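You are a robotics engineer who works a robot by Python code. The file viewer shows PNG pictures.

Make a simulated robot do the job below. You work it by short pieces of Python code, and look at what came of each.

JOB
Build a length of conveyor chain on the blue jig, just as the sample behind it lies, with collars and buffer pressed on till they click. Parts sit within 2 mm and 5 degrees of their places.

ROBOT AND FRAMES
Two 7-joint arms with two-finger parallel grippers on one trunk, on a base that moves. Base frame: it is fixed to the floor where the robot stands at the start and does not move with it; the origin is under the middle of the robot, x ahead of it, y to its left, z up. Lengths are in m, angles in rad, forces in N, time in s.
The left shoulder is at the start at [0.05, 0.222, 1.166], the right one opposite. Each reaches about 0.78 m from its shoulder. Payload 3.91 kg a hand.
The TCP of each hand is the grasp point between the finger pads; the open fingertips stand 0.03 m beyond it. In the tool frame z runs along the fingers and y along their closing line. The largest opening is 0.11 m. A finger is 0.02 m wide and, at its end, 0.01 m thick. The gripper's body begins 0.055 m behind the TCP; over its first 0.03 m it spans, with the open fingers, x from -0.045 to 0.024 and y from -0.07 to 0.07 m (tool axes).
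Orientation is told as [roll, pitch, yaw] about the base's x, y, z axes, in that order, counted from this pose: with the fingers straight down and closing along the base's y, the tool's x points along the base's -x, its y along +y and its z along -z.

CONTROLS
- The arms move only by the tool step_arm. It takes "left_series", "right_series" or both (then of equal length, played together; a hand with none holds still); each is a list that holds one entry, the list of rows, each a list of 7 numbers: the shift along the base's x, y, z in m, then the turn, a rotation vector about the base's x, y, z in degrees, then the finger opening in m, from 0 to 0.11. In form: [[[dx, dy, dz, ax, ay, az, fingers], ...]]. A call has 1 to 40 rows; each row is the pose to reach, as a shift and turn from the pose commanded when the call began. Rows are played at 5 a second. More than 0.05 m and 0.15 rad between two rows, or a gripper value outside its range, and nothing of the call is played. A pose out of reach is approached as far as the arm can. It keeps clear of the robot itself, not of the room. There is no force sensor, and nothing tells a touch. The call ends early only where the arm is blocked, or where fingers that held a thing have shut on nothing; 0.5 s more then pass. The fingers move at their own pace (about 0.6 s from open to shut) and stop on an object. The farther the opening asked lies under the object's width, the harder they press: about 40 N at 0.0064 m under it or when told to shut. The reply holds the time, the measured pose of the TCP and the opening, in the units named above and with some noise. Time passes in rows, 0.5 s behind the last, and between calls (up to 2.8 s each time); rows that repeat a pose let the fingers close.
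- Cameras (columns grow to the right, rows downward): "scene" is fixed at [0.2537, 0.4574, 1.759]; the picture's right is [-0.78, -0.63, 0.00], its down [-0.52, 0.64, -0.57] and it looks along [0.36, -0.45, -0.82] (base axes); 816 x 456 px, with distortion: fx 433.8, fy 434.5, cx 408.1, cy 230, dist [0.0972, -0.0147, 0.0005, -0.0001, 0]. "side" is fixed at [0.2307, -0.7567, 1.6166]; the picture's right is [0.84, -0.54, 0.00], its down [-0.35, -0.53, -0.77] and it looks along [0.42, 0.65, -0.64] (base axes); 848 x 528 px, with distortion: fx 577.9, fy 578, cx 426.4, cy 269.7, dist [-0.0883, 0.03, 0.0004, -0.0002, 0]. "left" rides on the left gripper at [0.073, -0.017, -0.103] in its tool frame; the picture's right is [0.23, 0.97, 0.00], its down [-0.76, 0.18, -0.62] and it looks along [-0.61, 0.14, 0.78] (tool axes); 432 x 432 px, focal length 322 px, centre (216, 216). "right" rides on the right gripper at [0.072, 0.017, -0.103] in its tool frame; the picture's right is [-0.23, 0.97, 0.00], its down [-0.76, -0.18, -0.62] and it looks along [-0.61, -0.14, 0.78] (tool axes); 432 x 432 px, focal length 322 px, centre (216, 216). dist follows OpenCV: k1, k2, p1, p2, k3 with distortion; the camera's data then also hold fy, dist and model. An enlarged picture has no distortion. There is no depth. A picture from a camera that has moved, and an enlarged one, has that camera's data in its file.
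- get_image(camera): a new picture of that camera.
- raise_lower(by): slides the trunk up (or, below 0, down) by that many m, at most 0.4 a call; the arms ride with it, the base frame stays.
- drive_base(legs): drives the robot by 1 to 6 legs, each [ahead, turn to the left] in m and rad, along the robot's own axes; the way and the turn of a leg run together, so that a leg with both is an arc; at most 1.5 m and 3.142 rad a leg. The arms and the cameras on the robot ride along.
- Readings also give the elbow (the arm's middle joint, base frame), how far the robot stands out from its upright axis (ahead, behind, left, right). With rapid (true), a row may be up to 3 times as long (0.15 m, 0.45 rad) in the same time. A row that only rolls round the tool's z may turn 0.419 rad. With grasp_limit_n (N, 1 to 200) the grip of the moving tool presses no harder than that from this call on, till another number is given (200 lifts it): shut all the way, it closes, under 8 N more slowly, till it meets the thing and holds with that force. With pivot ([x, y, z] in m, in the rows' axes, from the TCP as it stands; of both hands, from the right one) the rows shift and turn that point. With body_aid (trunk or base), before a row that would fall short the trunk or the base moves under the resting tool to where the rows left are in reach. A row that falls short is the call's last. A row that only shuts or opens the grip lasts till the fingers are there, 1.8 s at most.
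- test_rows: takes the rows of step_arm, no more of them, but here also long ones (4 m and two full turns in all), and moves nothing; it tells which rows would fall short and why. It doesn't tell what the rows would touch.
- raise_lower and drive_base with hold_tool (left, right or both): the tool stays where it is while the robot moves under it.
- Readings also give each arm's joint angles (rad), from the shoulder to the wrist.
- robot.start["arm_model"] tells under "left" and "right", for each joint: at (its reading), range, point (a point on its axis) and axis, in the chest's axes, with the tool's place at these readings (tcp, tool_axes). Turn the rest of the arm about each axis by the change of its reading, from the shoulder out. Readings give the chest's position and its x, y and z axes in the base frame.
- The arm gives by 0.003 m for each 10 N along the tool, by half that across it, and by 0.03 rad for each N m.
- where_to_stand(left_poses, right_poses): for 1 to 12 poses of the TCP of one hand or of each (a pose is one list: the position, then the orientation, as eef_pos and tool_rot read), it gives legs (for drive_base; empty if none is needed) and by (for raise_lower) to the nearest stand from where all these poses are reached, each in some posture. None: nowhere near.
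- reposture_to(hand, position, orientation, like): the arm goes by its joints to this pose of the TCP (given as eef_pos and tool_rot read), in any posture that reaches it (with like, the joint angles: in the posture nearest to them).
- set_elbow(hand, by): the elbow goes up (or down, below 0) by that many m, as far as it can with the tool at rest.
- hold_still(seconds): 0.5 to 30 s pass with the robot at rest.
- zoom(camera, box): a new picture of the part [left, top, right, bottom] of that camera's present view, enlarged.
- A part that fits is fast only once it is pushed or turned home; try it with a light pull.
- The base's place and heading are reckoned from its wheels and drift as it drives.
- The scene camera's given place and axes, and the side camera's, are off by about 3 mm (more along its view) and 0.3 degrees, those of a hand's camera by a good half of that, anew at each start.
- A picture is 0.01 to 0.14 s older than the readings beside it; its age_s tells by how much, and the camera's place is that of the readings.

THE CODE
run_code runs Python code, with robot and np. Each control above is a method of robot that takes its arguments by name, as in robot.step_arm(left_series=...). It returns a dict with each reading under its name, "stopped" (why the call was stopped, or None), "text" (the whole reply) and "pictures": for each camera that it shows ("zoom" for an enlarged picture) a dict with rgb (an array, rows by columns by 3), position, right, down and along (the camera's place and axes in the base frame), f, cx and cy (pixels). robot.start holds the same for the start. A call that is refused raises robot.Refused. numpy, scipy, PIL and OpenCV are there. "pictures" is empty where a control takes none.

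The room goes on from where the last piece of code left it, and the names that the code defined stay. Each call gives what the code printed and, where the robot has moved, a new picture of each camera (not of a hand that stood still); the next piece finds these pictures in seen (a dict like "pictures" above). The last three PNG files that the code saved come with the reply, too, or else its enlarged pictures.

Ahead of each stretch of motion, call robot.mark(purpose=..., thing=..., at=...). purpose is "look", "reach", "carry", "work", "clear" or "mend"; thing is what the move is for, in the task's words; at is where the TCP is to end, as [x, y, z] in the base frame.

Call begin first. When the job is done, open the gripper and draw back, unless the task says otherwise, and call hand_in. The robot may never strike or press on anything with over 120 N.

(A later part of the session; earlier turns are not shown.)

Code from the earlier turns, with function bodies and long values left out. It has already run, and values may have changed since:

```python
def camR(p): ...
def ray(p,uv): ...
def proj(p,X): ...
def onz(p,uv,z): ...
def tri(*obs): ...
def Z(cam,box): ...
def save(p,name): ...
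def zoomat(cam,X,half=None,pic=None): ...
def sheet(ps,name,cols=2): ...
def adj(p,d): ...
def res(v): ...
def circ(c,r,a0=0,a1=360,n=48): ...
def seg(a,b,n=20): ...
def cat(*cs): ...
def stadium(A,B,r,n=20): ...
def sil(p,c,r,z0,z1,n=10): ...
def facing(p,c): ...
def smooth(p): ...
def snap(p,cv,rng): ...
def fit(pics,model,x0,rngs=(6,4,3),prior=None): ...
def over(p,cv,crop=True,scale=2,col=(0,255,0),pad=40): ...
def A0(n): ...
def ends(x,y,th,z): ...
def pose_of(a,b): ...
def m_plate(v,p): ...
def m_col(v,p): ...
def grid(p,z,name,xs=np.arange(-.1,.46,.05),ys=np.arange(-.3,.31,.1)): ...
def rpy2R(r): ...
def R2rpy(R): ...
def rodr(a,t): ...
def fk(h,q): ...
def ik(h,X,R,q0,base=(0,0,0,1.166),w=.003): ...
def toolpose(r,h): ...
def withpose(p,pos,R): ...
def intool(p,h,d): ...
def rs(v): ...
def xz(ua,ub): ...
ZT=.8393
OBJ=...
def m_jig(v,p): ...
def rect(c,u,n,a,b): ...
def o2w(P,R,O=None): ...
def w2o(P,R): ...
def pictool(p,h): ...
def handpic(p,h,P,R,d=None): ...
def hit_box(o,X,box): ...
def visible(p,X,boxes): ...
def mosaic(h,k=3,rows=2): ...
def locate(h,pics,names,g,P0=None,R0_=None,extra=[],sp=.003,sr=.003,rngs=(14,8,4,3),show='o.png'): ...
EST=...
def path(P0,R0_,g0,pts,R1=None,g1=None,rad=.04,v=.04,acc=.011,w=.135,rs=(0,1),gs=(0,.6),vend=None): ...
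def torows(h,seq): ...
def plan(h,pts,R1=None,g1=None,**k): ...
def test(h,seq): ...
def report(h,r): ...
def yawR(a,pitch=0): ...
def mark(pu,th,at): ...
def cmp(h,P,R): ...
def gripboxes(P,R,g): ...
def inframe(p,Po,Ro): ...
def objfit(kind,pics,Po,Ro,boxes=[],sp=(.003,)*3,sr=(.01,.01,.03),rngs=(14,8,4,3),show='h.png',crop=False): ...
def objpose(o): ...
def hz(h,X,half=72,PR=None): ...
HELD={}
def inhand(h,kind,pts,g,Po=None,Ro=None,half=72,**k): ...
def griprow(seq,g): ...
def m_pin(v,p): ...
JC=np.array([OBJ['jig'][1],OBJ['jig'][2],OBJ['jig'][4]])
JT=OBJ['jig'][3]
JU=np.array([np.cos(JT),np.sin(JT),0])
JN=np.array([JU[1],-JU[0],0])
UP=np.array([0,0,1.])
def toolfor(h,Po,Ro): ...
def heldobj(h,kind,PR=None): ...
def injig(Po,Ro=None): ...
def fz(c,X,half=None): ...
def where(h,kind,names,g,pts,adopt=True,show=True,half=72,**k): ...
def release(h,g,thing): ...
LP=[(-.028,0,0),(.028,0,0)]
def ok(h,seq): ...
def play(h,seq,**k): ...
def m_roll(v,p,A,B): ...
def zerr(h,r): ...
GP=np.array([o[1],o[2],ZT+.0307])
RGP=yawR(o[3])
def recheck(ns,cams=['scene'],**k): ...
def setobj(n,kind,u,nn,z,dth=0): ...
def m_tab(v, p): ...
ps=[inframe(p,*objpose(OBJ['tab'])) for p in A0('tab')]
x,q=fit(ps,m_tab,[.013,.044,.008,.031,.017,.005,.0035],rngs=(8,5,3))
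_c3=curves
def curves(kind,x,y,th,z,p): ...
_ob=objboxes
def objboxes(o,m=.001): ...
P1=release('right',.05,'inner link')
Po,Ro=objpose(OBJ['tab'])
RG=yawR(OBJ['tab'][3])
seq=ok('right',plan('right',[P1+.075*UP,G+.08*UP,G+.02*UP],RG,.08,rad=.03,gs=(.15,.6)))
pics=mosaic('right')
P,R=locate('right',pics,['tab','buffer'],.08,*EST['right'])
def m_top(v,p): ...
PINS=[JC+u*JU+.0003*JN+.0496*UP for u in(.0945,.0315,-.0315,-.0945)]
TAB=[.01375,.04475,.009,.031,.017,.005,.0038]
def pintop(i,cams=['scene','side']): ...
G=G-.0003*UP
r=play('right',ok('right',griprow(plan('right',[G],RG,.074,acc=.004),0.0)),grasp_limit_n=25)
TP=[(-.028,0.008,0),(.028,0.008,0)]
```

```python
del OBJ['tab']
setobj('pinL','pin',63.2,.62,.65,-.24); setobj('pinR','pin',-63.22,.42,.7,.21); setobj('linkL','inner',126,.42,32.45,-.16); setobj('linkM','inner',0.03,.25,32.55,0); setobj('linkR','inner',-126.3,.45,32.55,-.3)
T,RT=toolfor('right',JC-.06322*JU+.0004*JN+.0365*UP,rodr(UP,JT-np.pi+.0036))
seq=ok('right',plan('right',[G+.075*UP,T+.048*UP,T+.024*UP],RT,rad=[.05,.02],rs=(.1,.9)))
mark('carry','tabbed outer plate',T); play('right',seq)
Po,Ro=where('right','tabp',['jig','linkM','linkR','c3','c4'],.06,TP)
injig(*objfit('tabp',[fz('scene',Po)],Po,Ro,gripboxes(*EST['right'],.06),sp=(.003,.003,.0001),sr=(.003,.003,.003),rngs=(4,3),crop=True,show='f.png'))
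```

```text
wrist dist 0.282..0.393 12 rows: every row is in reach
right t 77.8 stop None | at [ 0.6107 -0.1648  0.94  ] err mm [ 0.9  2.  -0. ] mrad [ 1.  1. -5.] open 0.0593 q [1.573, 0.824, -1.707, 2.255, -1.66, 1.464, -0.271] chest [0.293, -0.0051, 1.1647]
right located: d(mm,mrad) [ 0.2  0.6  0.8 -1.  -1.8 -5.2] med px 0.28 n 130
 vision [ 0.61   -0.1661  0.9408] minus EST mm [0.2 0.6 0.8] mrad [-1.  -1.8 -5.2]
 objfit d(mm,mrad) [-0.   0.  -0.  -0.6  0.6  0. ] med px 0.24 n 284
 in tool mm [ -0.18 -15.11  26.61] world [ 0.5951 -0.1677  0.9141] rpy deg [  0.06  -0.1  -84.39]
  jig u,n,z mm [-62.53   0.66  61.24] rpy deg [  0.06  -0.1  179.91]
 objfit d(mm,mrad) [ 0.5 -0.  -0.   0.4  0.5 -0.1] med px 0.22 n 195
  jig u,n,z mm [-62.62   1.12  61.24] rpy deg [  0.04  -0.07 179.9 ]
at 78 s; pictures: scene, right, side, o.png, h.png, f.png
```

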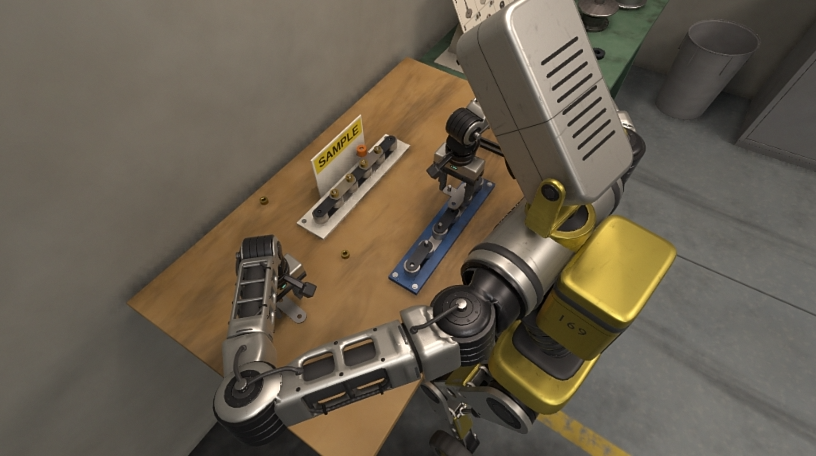

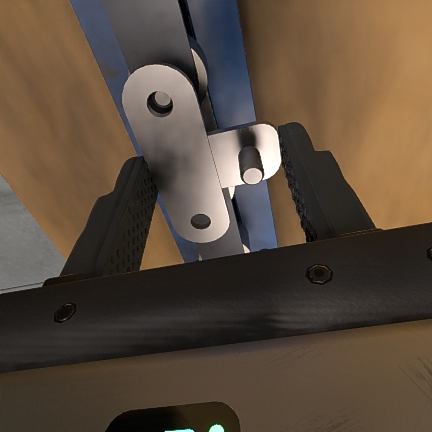

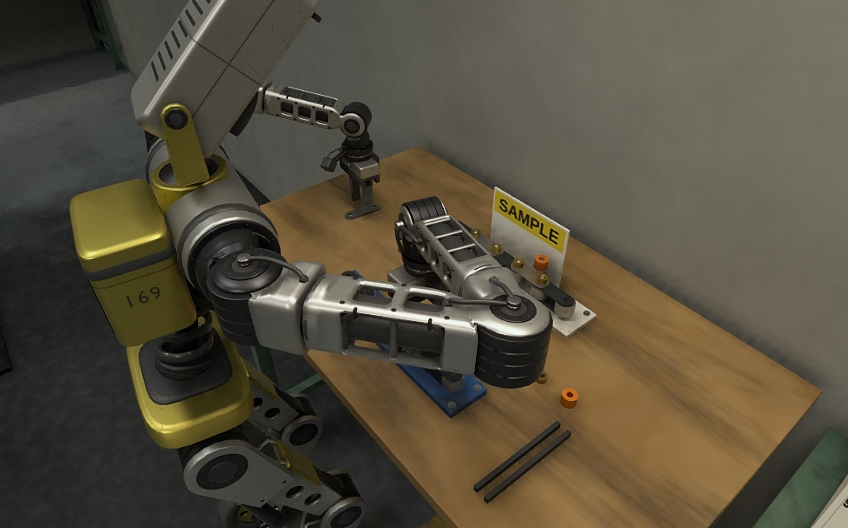

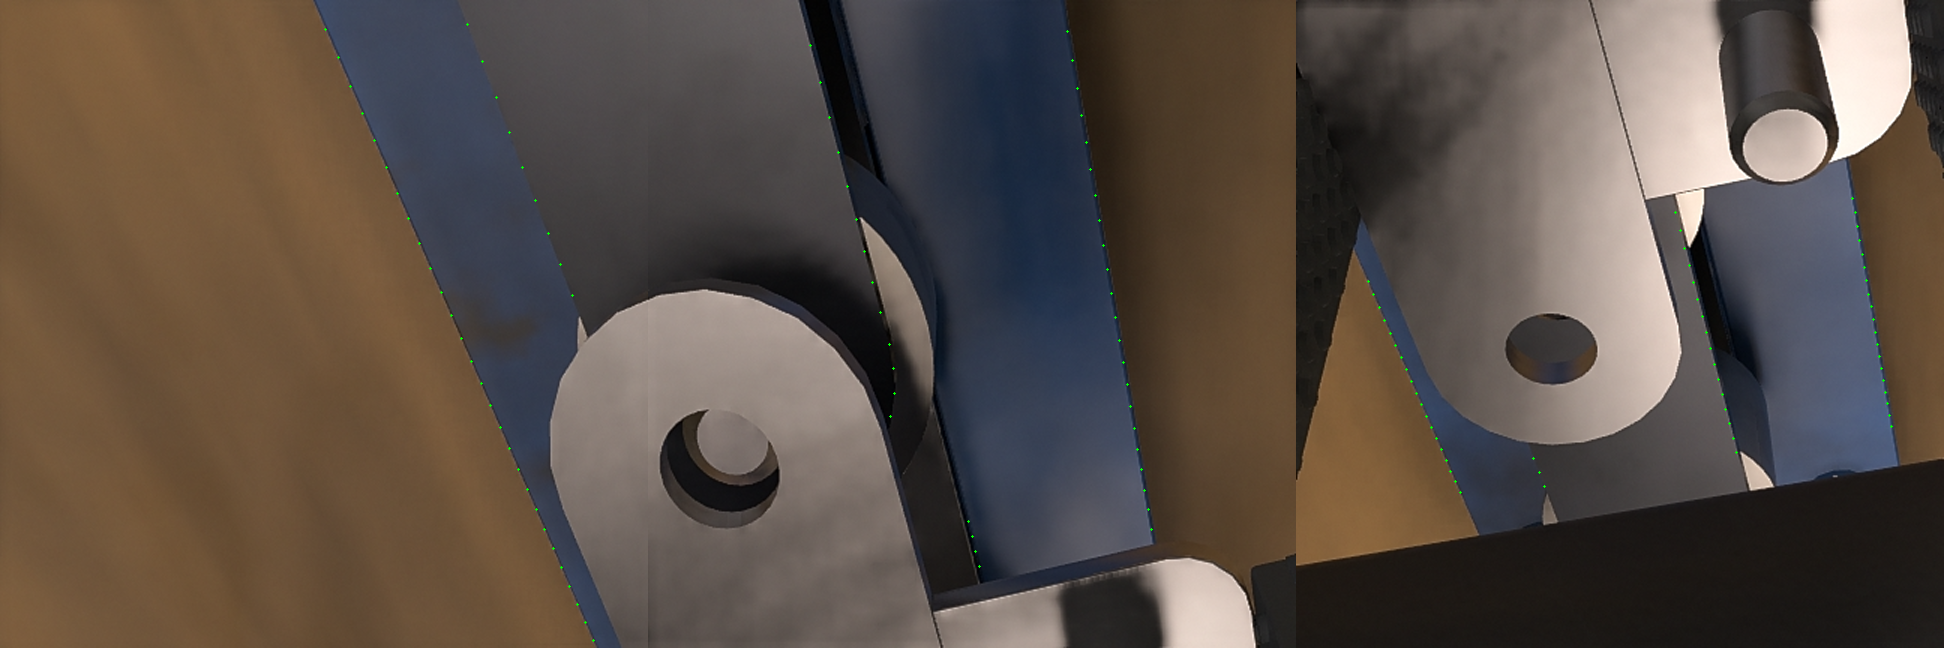

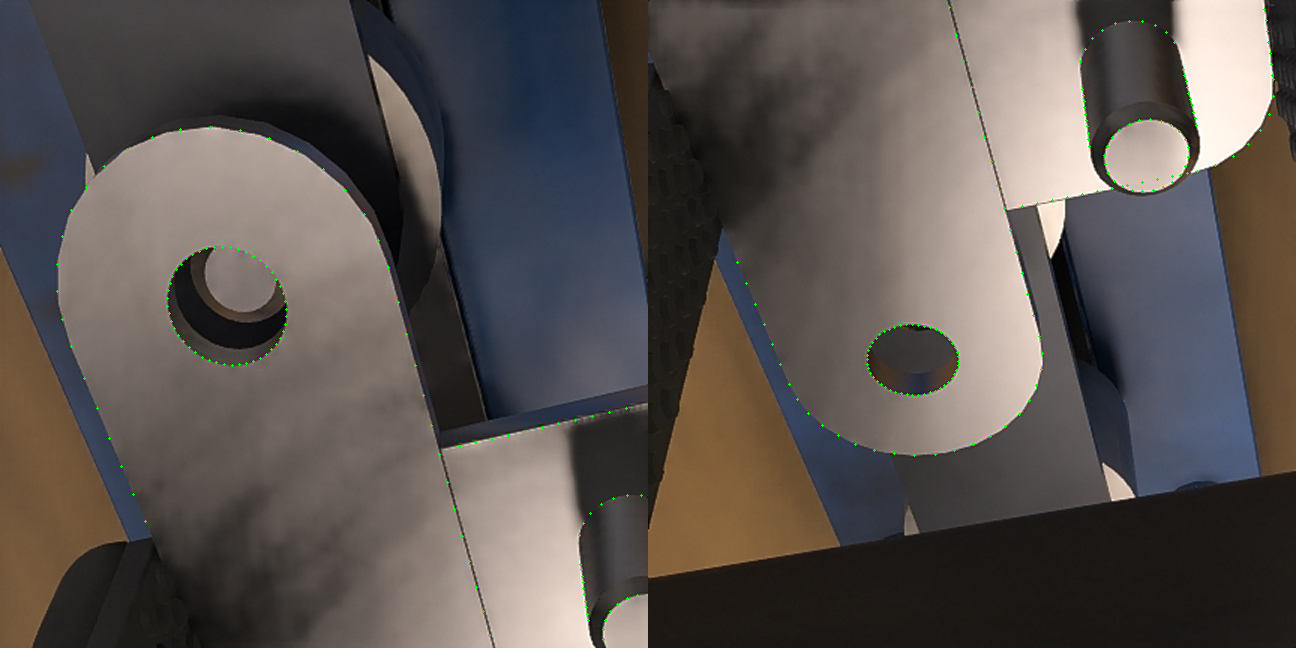

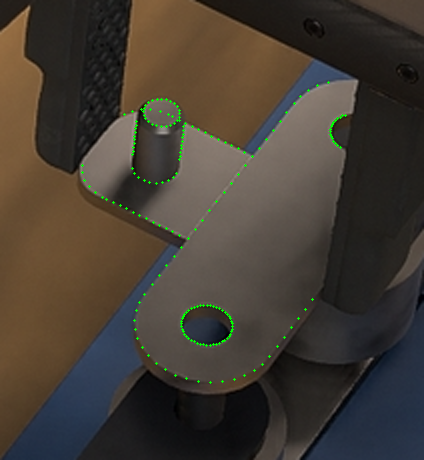

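```python
T,RT=toolfor('right',JC-.06322*JU+.0003*JN+.0365*UP,rodr(UP,JT-np.pi+.002))
r=play('right',plan('right',[T+.02*UP,T-.0003*UP],RT,v=.004,acc=.002,rad=.002,rs=(0,.25)))
Po,Ro=where('right','tabp',['jig','linkM','linkR','c3','c4'],.06,TP,adopt=False,show=False)
injig(*objfit('tabp',[fz('scene',Po)],Po,Ro,gripboxes(*EST['right'],.06),sp=(.003,.003,.0001),sr=(.003,.003,.003),rngs=(4,3),crop=True,show='f.png'))
```

```text
right t 79.8 stop None | at [ 0.6121 -0.1673  0.9153] err mm [ 2.4 -0.5 -0.5] mrad [ 0.  1. -4.] open 0.0593 q [1.518, 0.82, -1.744, 2.239, -1.735, 1.428, -0.272] chest [0.2929, -0.0051, 1.1648]
right located: d(mm,mrad) [ 0.5  0.1  0.3 -2.1 -0.5 -2.5] med px 0.26 n 89
 vision [ 0.6102 -0.1667  0.9161] minus EST mm [0.5 0.1 0.3] mrad [-2.1 -0.5 -2.5]
 objfit d(mm,mrad) [ 0.   0.   0.   0.5 -0.1 -0.2] med px 0.26 n 254
 in tool mm [ -0.15 -15.11  26.58] world [ 0.5953 -0.1683  0.8894] rpy deg [  0.02  -0.09 -84.33]
  jig u,n,z mm [-63.12   0.84  36.55] rpy deg [  0.02  -0.09 179.96]
 objfit d(mm,mrad) [ 0.4 -0.5  0.  -0.   0.   0.3] med px 0.25 n 195
  jig u,n,z mm [-63.67   1.23  36.56] rpy deg [  0.02  -0.09 179.98]
at 80 s; pictures: scene, right, side, h.png, f.png
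```

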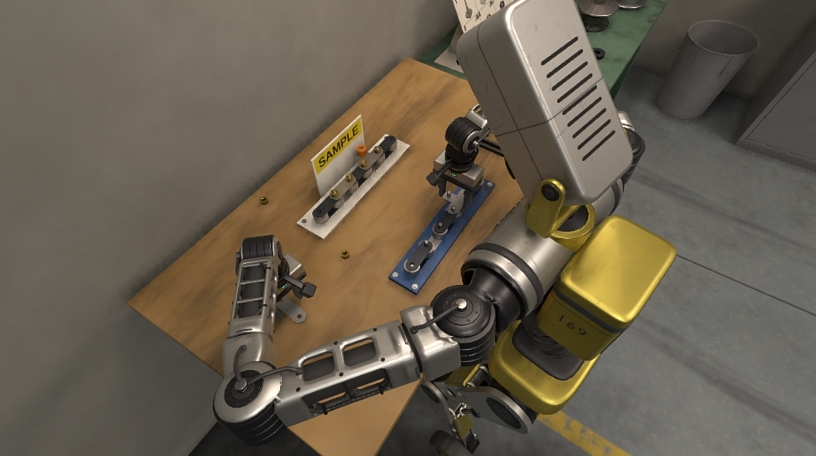

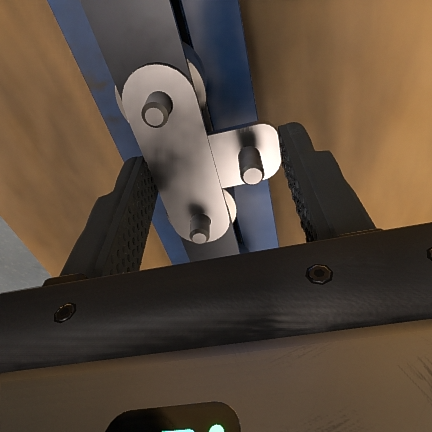

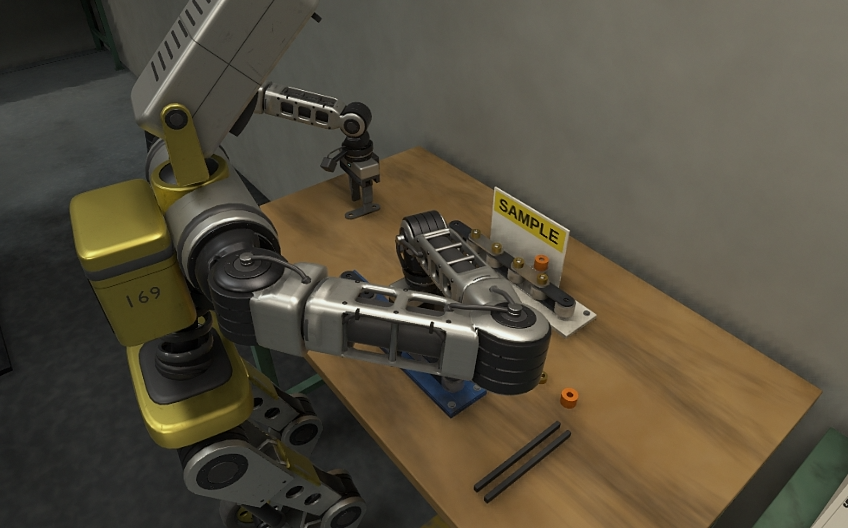

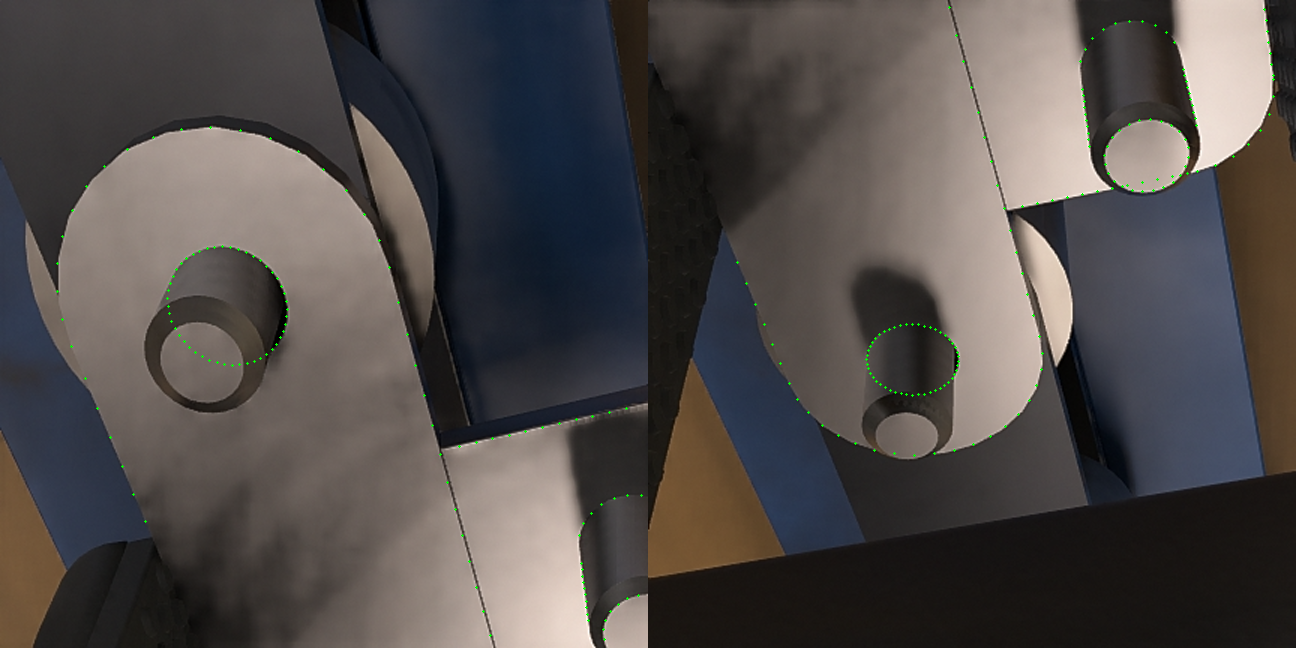

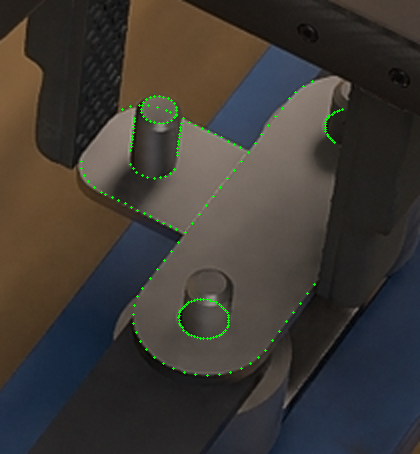

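```python
P,R=EST['right']; P1=P-.0008*JN+.0003*UP+.0002*JU
mark('clear','tabbed outer plate',P1+.04*UP); play('right',[(P1,R,0.),(P1,R,.076)])
o=OBJ['c4']; GC=np.array([o[1],o[2],ZT+.033]); RGC=yawR(JT-np.pi)
seq=ok('right',plan('right',[P1+.055*UP,GC+.08*UP,GC+.022*UP],RGC,.04,rad=.025,gs=(.2,.7)))
mark('reach','collar',GC); play('right',seq)
setobj('tabp','tabp',-63.1,.2,36.5,-180)
recheck(['tabp','linkM','linkR'],show=None)
for i in range(4): pintop(i,['scene'])
pics=mosaic('left'); P,R=locate('left',pics,['plain'],.05,*EST['left']); cmp('left',P,R)
```

```text
right t 80.4 stop None | at [ 0.6119 -0.1654  0.9144] err mm [ 3.   1.3 -1.7] mrad [ 0.  1. -4.] open 0.0761 q [1.517, 0.817, -1.745, 2.241, -1.738, 1.426, -0.269] chest [0.2929, -0.0051, 1.1647]
 wrist dist 0.283..0.430 12 rows: every row is in reach
right t 83.2 stop None | at [ 0.7465 -0.3271  0.893 ] err mm [ 1.3 -0.8 -1.3] mrad [4. 2. 2.] open 0.0403 q [1.473, 0.974, -1.703, 1.616, -1.632, 1.36, -1.065] chest [0.2936, -0.0064, 1.166]
tabp objfit d(mm,mrad) [ 0.9 -0.2  0.  -0.   0.  -1.4] med px 0.24 n 169
  jig u,n,z mm [-63.35   1.08  36.51] rpy deg [ -0.    -0.   179.92]
linkM objfit d(mm,mrad) [ 0.2 -0.1  0.   0.  -0.   1.6] med px 0.11 n 48
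  jig u,n,z mm [-0.09  0.45 32.55] rpy deg [-0.   -0.    0.09]
linkR objfit d(mm,mrad) [ 0.3 -0.2  0.   0.   0.  -1. ] med px 0.2 n 96
  jig u,n,z mm [-126.48    0.69   32.55] rpy deg [ 0.   -0.   -0.36]
pin 1 (0.24, 57, 62)  jig u,n,z mm [94.56  0.97 49.62]
pin 2 (0.24, 60, 62)  jig u,n,z mm [31.66  0.69 49.7 ]
pin 3 (0.26, 62, 62)  jig u,n,z mm [-31.61   0.66  49.72]
pin 4 (0.24, 61, 62)  jig u,n,z mm [-94.87   0.8   49.78]
left located: d(mm,mrad) [-0.3  0.1  0.3 -0.1 -0.1 -1.6] med px 0.23 n 175
 vision [0.7309 0.2953 0.8883] minus EST mm [-0.3  0.1  0.3] mrad [-0.1 -0.1 -1.6]
at 83 s; pictures: scene, right, side, o.png
```

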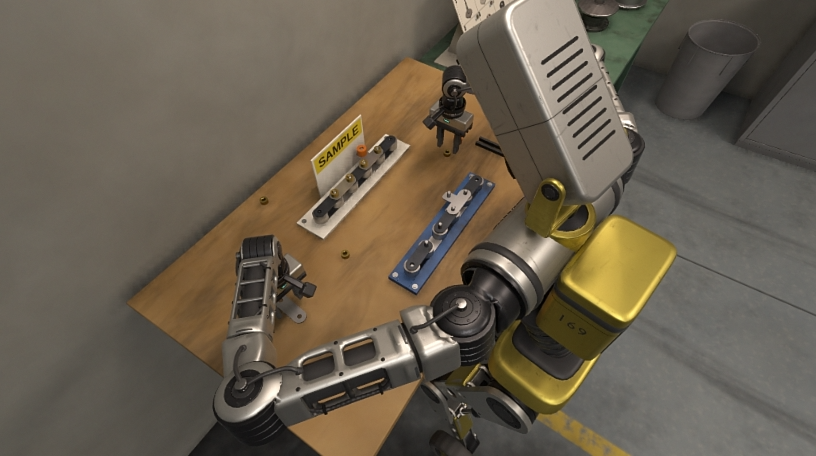

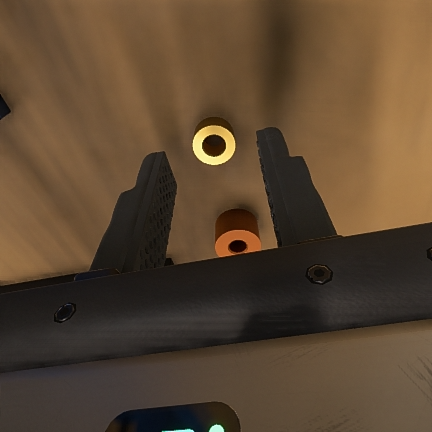

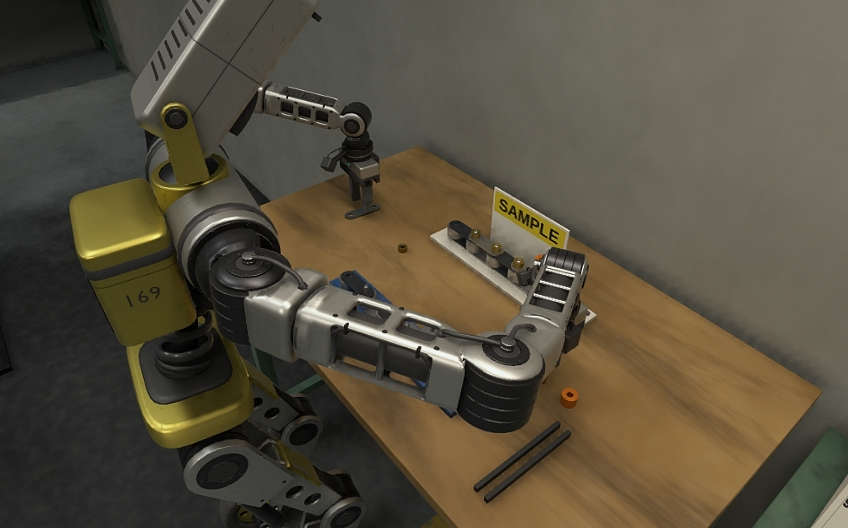

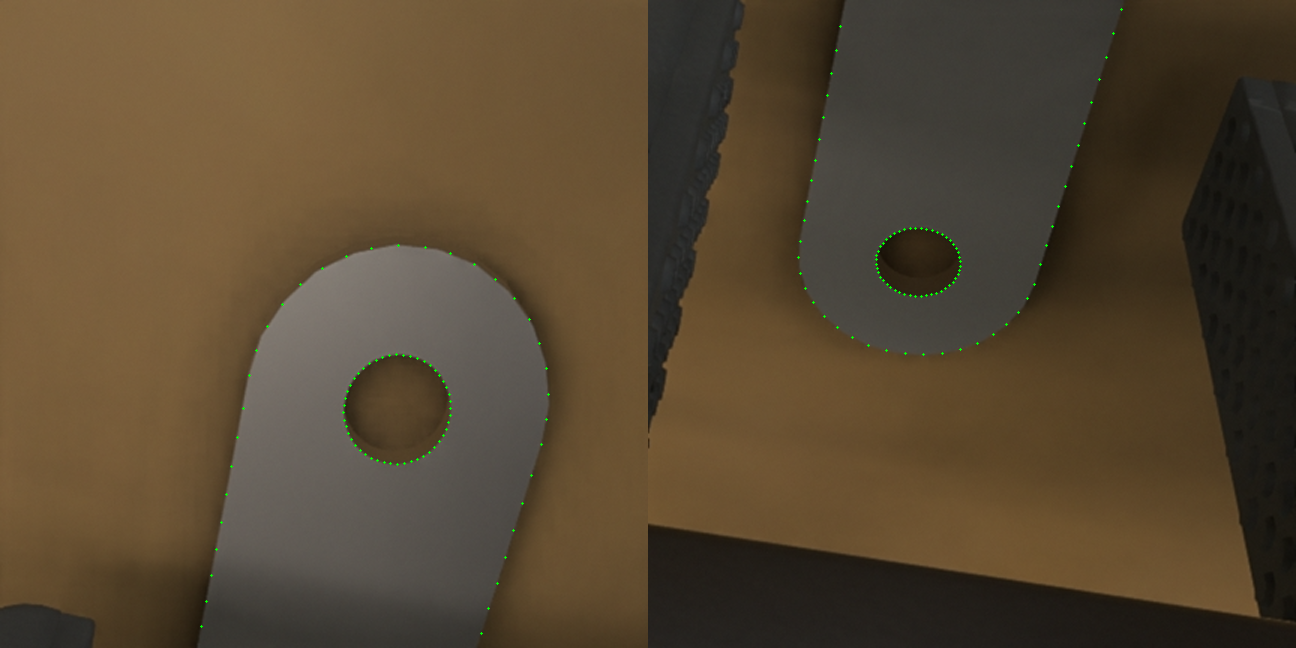

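```python
setobj('tabp','tabp',-63.2,.85,36.55,-180.08); PINS[2]=JC-.0315*JU+.00048*JN+.0497*UP; setobj('pinR','pin',-63.05,.5,.7,.05)
EST['left']=(P,R); G=GP-.0002*UP
mark('reach','outer plate',G)
r=play('left',ok('left',griprow(plan('left',[G],RGP,.045,acc=.004),0.0)),grasp_limit_n=25); assert .026<r['left_opening']<.033
inhand('left','plate',LP,.03,*objpose(OBJ.pop('plain')),show=None); assert HELD['left'][0][2]<.028
T,RT=toolfor('left',JC+.0632*JU+.0005*JN+.0365*UP,rodr(UP,JT-np.pi-.003))
seq=ok('left',plan('left',[G+.09*UP,T+.048*UP,T+.024*UP],RT,rad=[.06,.02],rs=(.06,.9)))
mark('carry','outer plate',T); play('left',seq)
Po,Ro=where('left','plate',['jig','linkM','linkL','c3','c2','tabp'],.03,LP)
injig(*objfit('plate',[fz('scene',Po)],Po,Ro,gripboxes(*EST['left'],.03),sp=(.003,.003,.0001),sr=(.003,.003,.003),rngs=(4,3),crop=True,show='f.png'))
```

```text
wrist dist 0.397..0.402 6 rows: every row is in reach
left t 85.2 stop None | at [0.7326 0.2958 0.8701] err mm [1.4 0.6 0.3] mrad [ 0.  5. -2.] open 0.0291 q [1.374, 1.101, -1.667, 1.758, 1.431, -1.325, 0.717] chest [0.2936, -0.0064, 1.166]
 objfit d(mm,mrad) [-0.3 -0.1 -0.1 -0.5 -0.4  2.7] med px 0.24 n 151
 in tool mm [ 0.25 -0.09 26.69] world [0.7309 0.2951 0.8431] rpy deg [-0.03 -0.02  0.08]
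 wrist dist 0.315..0.400 18 rows: every row is in reach
left t 90.0 stop None | at [ 0.5836 -0.0423  0.9386] err mm [ 1.   0.6 -1.5] mrad [ 1.  1. -0.] open 0.0293 q [1.482, 0.19, -1.632, 2.007, 1.461, -1.539, 0.386] chest [0.2942, -0.0059, 1.1685]
left located: d(mm,mrad) [ 0.1 -0.1 -0.8 -1.   2.  -1.6] med px 0.25 n 222
 vision [ 0.5827 -0.043   0.9393] minus EST mm [ 0.1 -0.1 -0.8] mrad [-1.   2.  -1.6]
 objfit d(mm,mrad) [ 0.  -0.  -0.1 -1.5  0.1 -0.5] med px 0.26 n 141
 in tool mm [ 0.21 -0.06 26.77] world [ 0.5825 -0.0428  0.9125] rpy deg [ -0.13  -0.13 -84.59]
  jig u,n,z mm [63.07  0.57 59.67] rpy deg [ -0.13  -0.13 179.71]
 objfit d(mm,mrad) [ 0.4 -0.1  0.  -0.   0.   0. ] med px 0.15 n 78
  jig u,n,z mm [62.9   0.92 59.67] rpy deg [ -0.13  -0.13 179.71]
at 90 s; pictures: scene, left, side, o.png, h.png, f.png
```

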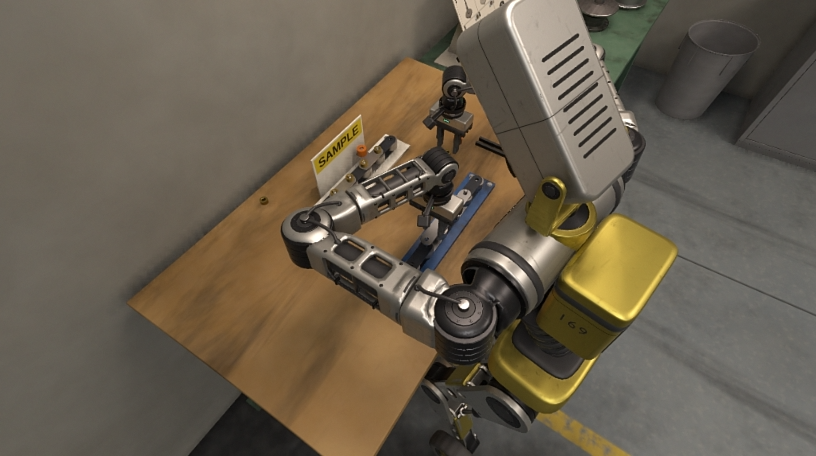

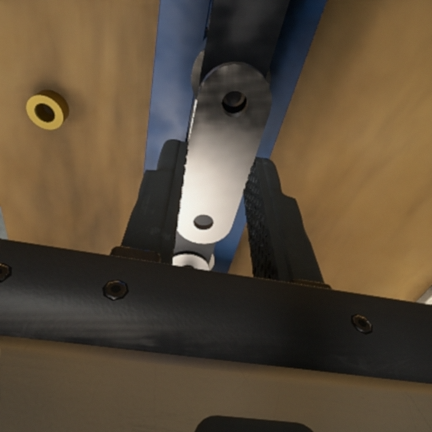

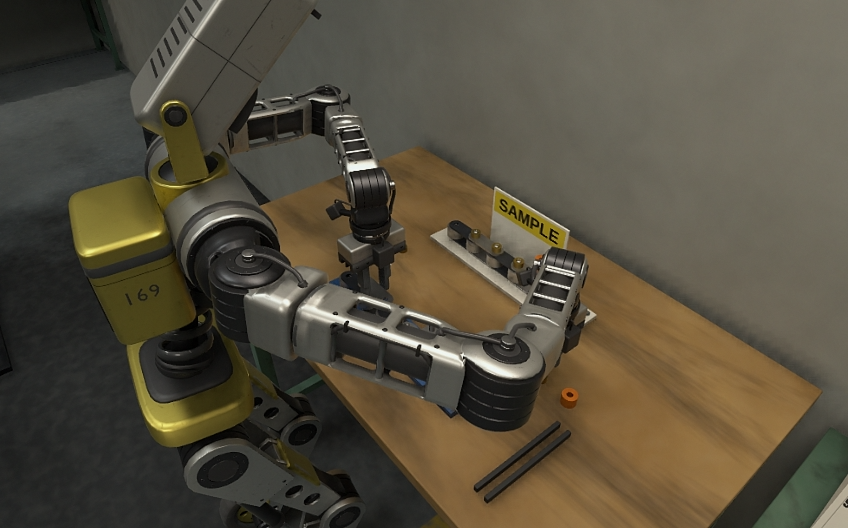

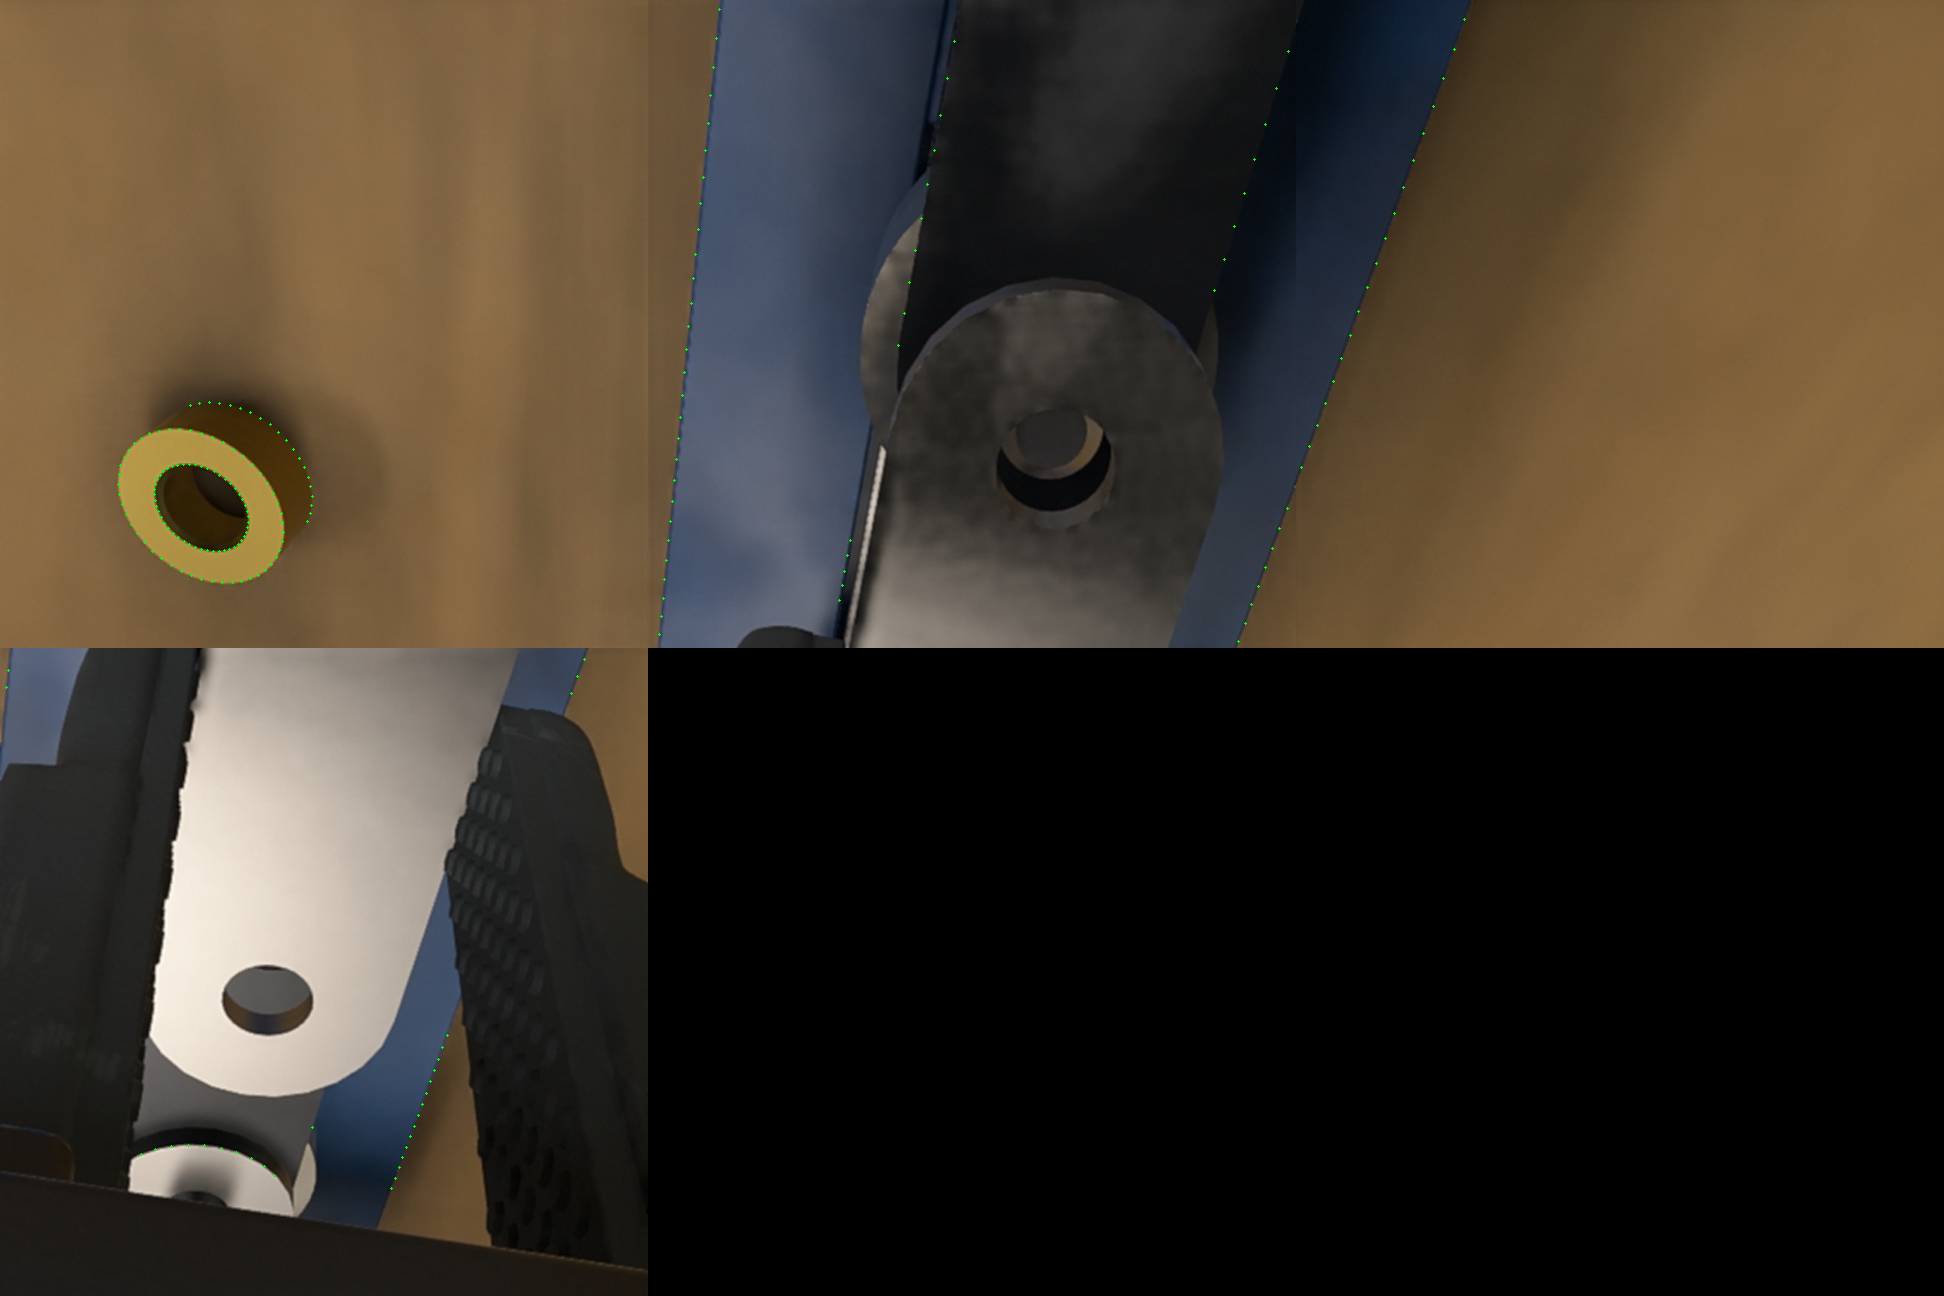

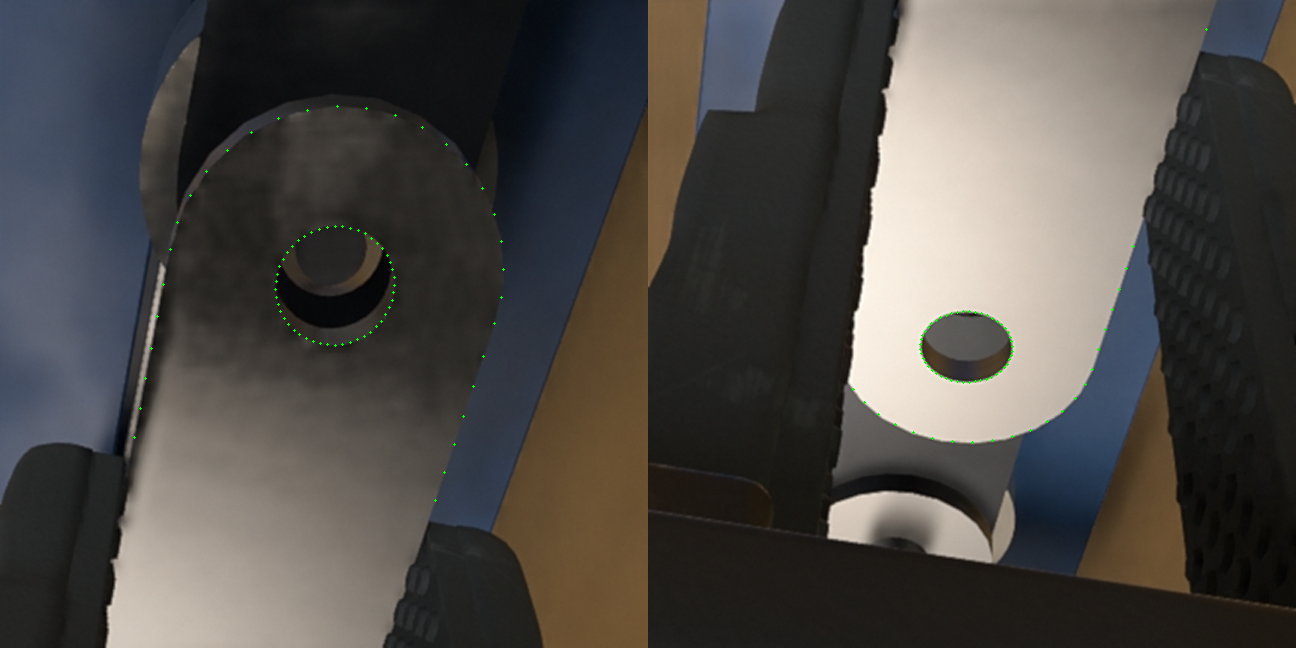

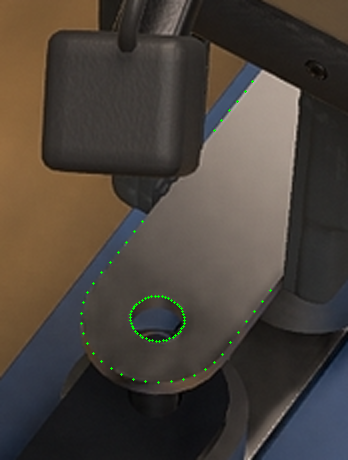

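```python
T,RT=toolfor('left',JC+.0632*JU+.0003*JN+.0365*UP,rodr(UP,JT-np.pi-.002))
r=play('left',plan('left',[T+.019*UP,T-.0003*UP-.0004*JN],RT,v=.004,acc=.002,rad=.002,rs=(0,.25)))
Po,Ro=where('left','plate',['jig','linkM','linkL','c3','tabp'],.03,LP,adopt=False,show=False)
```

```text
left t 91.8 stop None | at [ 0.5844 -0.0442  0.9166] err mm [ 2.4 -1.2  0.8] mrad [ 6. -6. -4.] open 0.0293 q [1.445, 0.182, -1.677, 1.993, 1.401, -1.515, 0.391] chest [0.2944, -0.0059, 1.1685]
left located: d(mm,mrad) [ 0.3 -0.1  0.9  2.2 -2.4 -2.8] med px 0.24 n 184
 vision [ 0.5823 -0.0431  0.9168] minus EST mm [ 0.3 -0.1  0.9] mrad [ 2.2 -2.4 -2.8]
 objfit d(mm,mrad) [ 0.   0.  -0.  -1.6  0.6  0.6] med px 0.26 n 120
 in tool mm [ 0.22 -0.02 26.81] world [ 0.5823 -0.0428  0.89  ] rpy deg [  0.11   0.02 -84.53]
  jig u,n,z mm [63.08  0.32 37.11] rpy deg [  0.11   0.02 179.76]
at 92 s; pictures: scene, left, side, h.png
```

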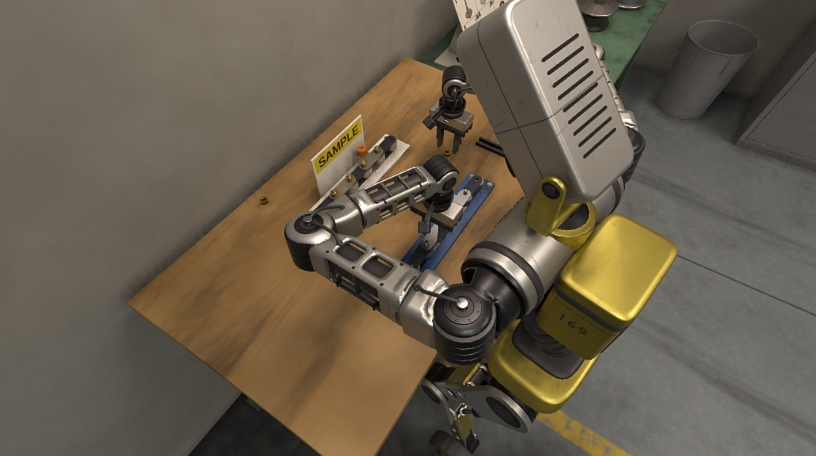

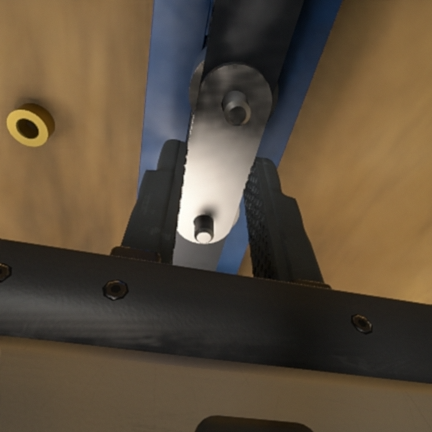

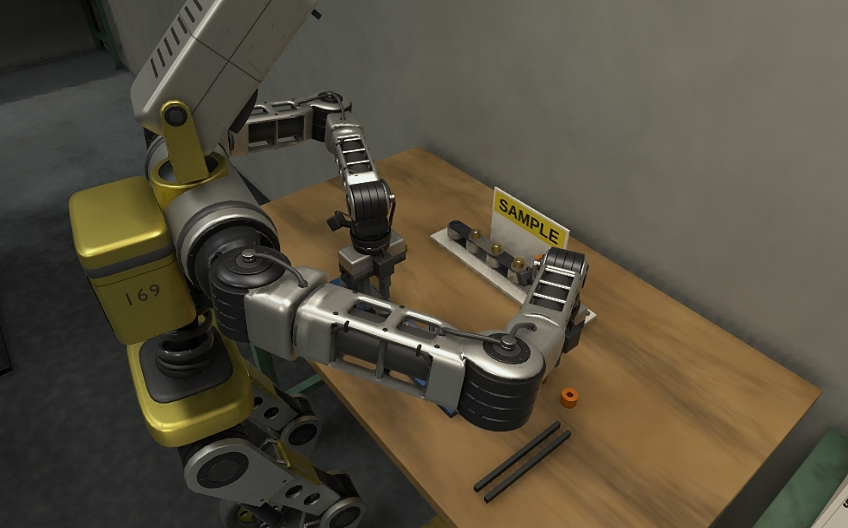

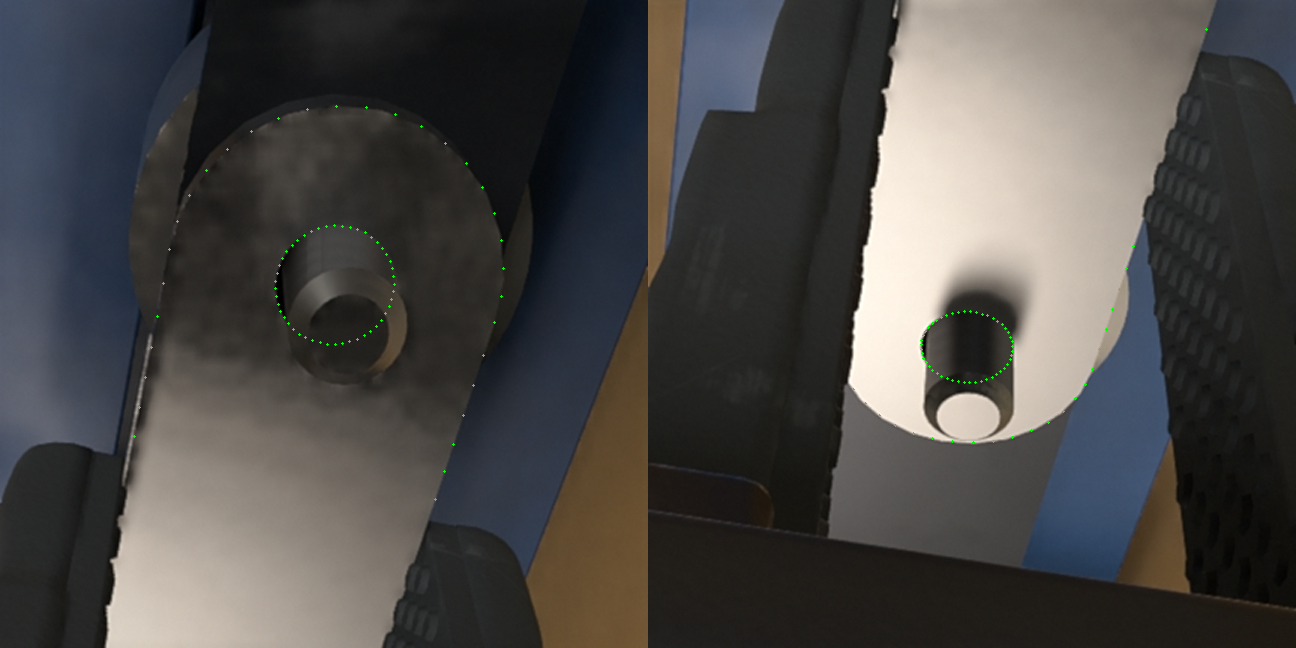

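```python
P1=release('left',.046,'outer plate')
o=OBJ['c2']; G=np.array([o[1],o[2],ZT+.033]); RG=yawR(JT-np.pi)
seq=ok('left',plan('left',[P1+.055*UP,G+.08*UP,G+.022*UP],RG,.04,rad=.025,gs=(.2,.7)))
mark('reach','collar',G); play('left',seq)
setobj('plate','plate',63.1,.35,36.55,-.24)
recheck(['plate'],show=None)
for i in range(4): pintop(i,['scene'])
def locate1(h,n,g,others=[]):
    X=objpose(OBJ[n])[0]; pics=[hz(h,X,48)]+[hz(h,objpose(OBJ[m])[0],48) for m in others]
    P,R=locate(h,pics,[n]+others,g,*EST[h],sr=.001,rngs=(20,10,5,3)); cmp(h,P,R); return P,R
P,R=locate1('left','c2',.04)
```

```text
left t 92.3 stop None | at [ 0.5829 -0.0425  0.9156] err mm [ 1.   0.5 -0.2] mrad [ 1.  1. -3.] open 0.0463 q [1.442, 0.188, -1.677, 1.995, 1.403, -1.508, 0.384] chest [0.2942, -0.0059, 1.1685]
 wrist dist 0.344..0.403 12 rows: every row is in reach
left t 95.1 stop None | at [0.7341 0.1162 0.8936] err mm [ 0.2  2.2 -0.7] mrad [ 7.  1. -2.] open 0.0403 q [1.415, 0.649, -1.641, 1.756, 1.417, -1.438, -0.309] chest [0.2933, -0.0055, 1.1678]
plate objfit d(mm,mrad) [ 0.   0.1  0.  -0.  -0.   0.4] med px 0.22 n 78
  jig u,n,z mm [63.21  0.4  36.55] rpy deg [-0.    0.   -0.22]
pin 1 (0.26, 61, 62)  jig u,n,z mm [94.74  0.79 49.62]
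pin 2 (0.28, 57, 62)  jig u,n,z mm [31.74  0.52 49.7 ]
pin 3 (0.28, 61, 62)  jig u,n,z mm [-31.65   0.64  49.7 ]
pin 4 (0.24, 61, 62)  jig u,n,z mm [-94.87   0.79  49.78]
left located: d(mm,mrad) [-0.4  0.4 -0.2  0.   0.  -0. ] med px 0.24 n 114
 vision [0.7335 0.1144 0.8941] minus EST mm [-0.4  0.4 -0.2] mrad [ 0.  0. -0.]
at 95 s; pictures: scene, left, side, o.png
```

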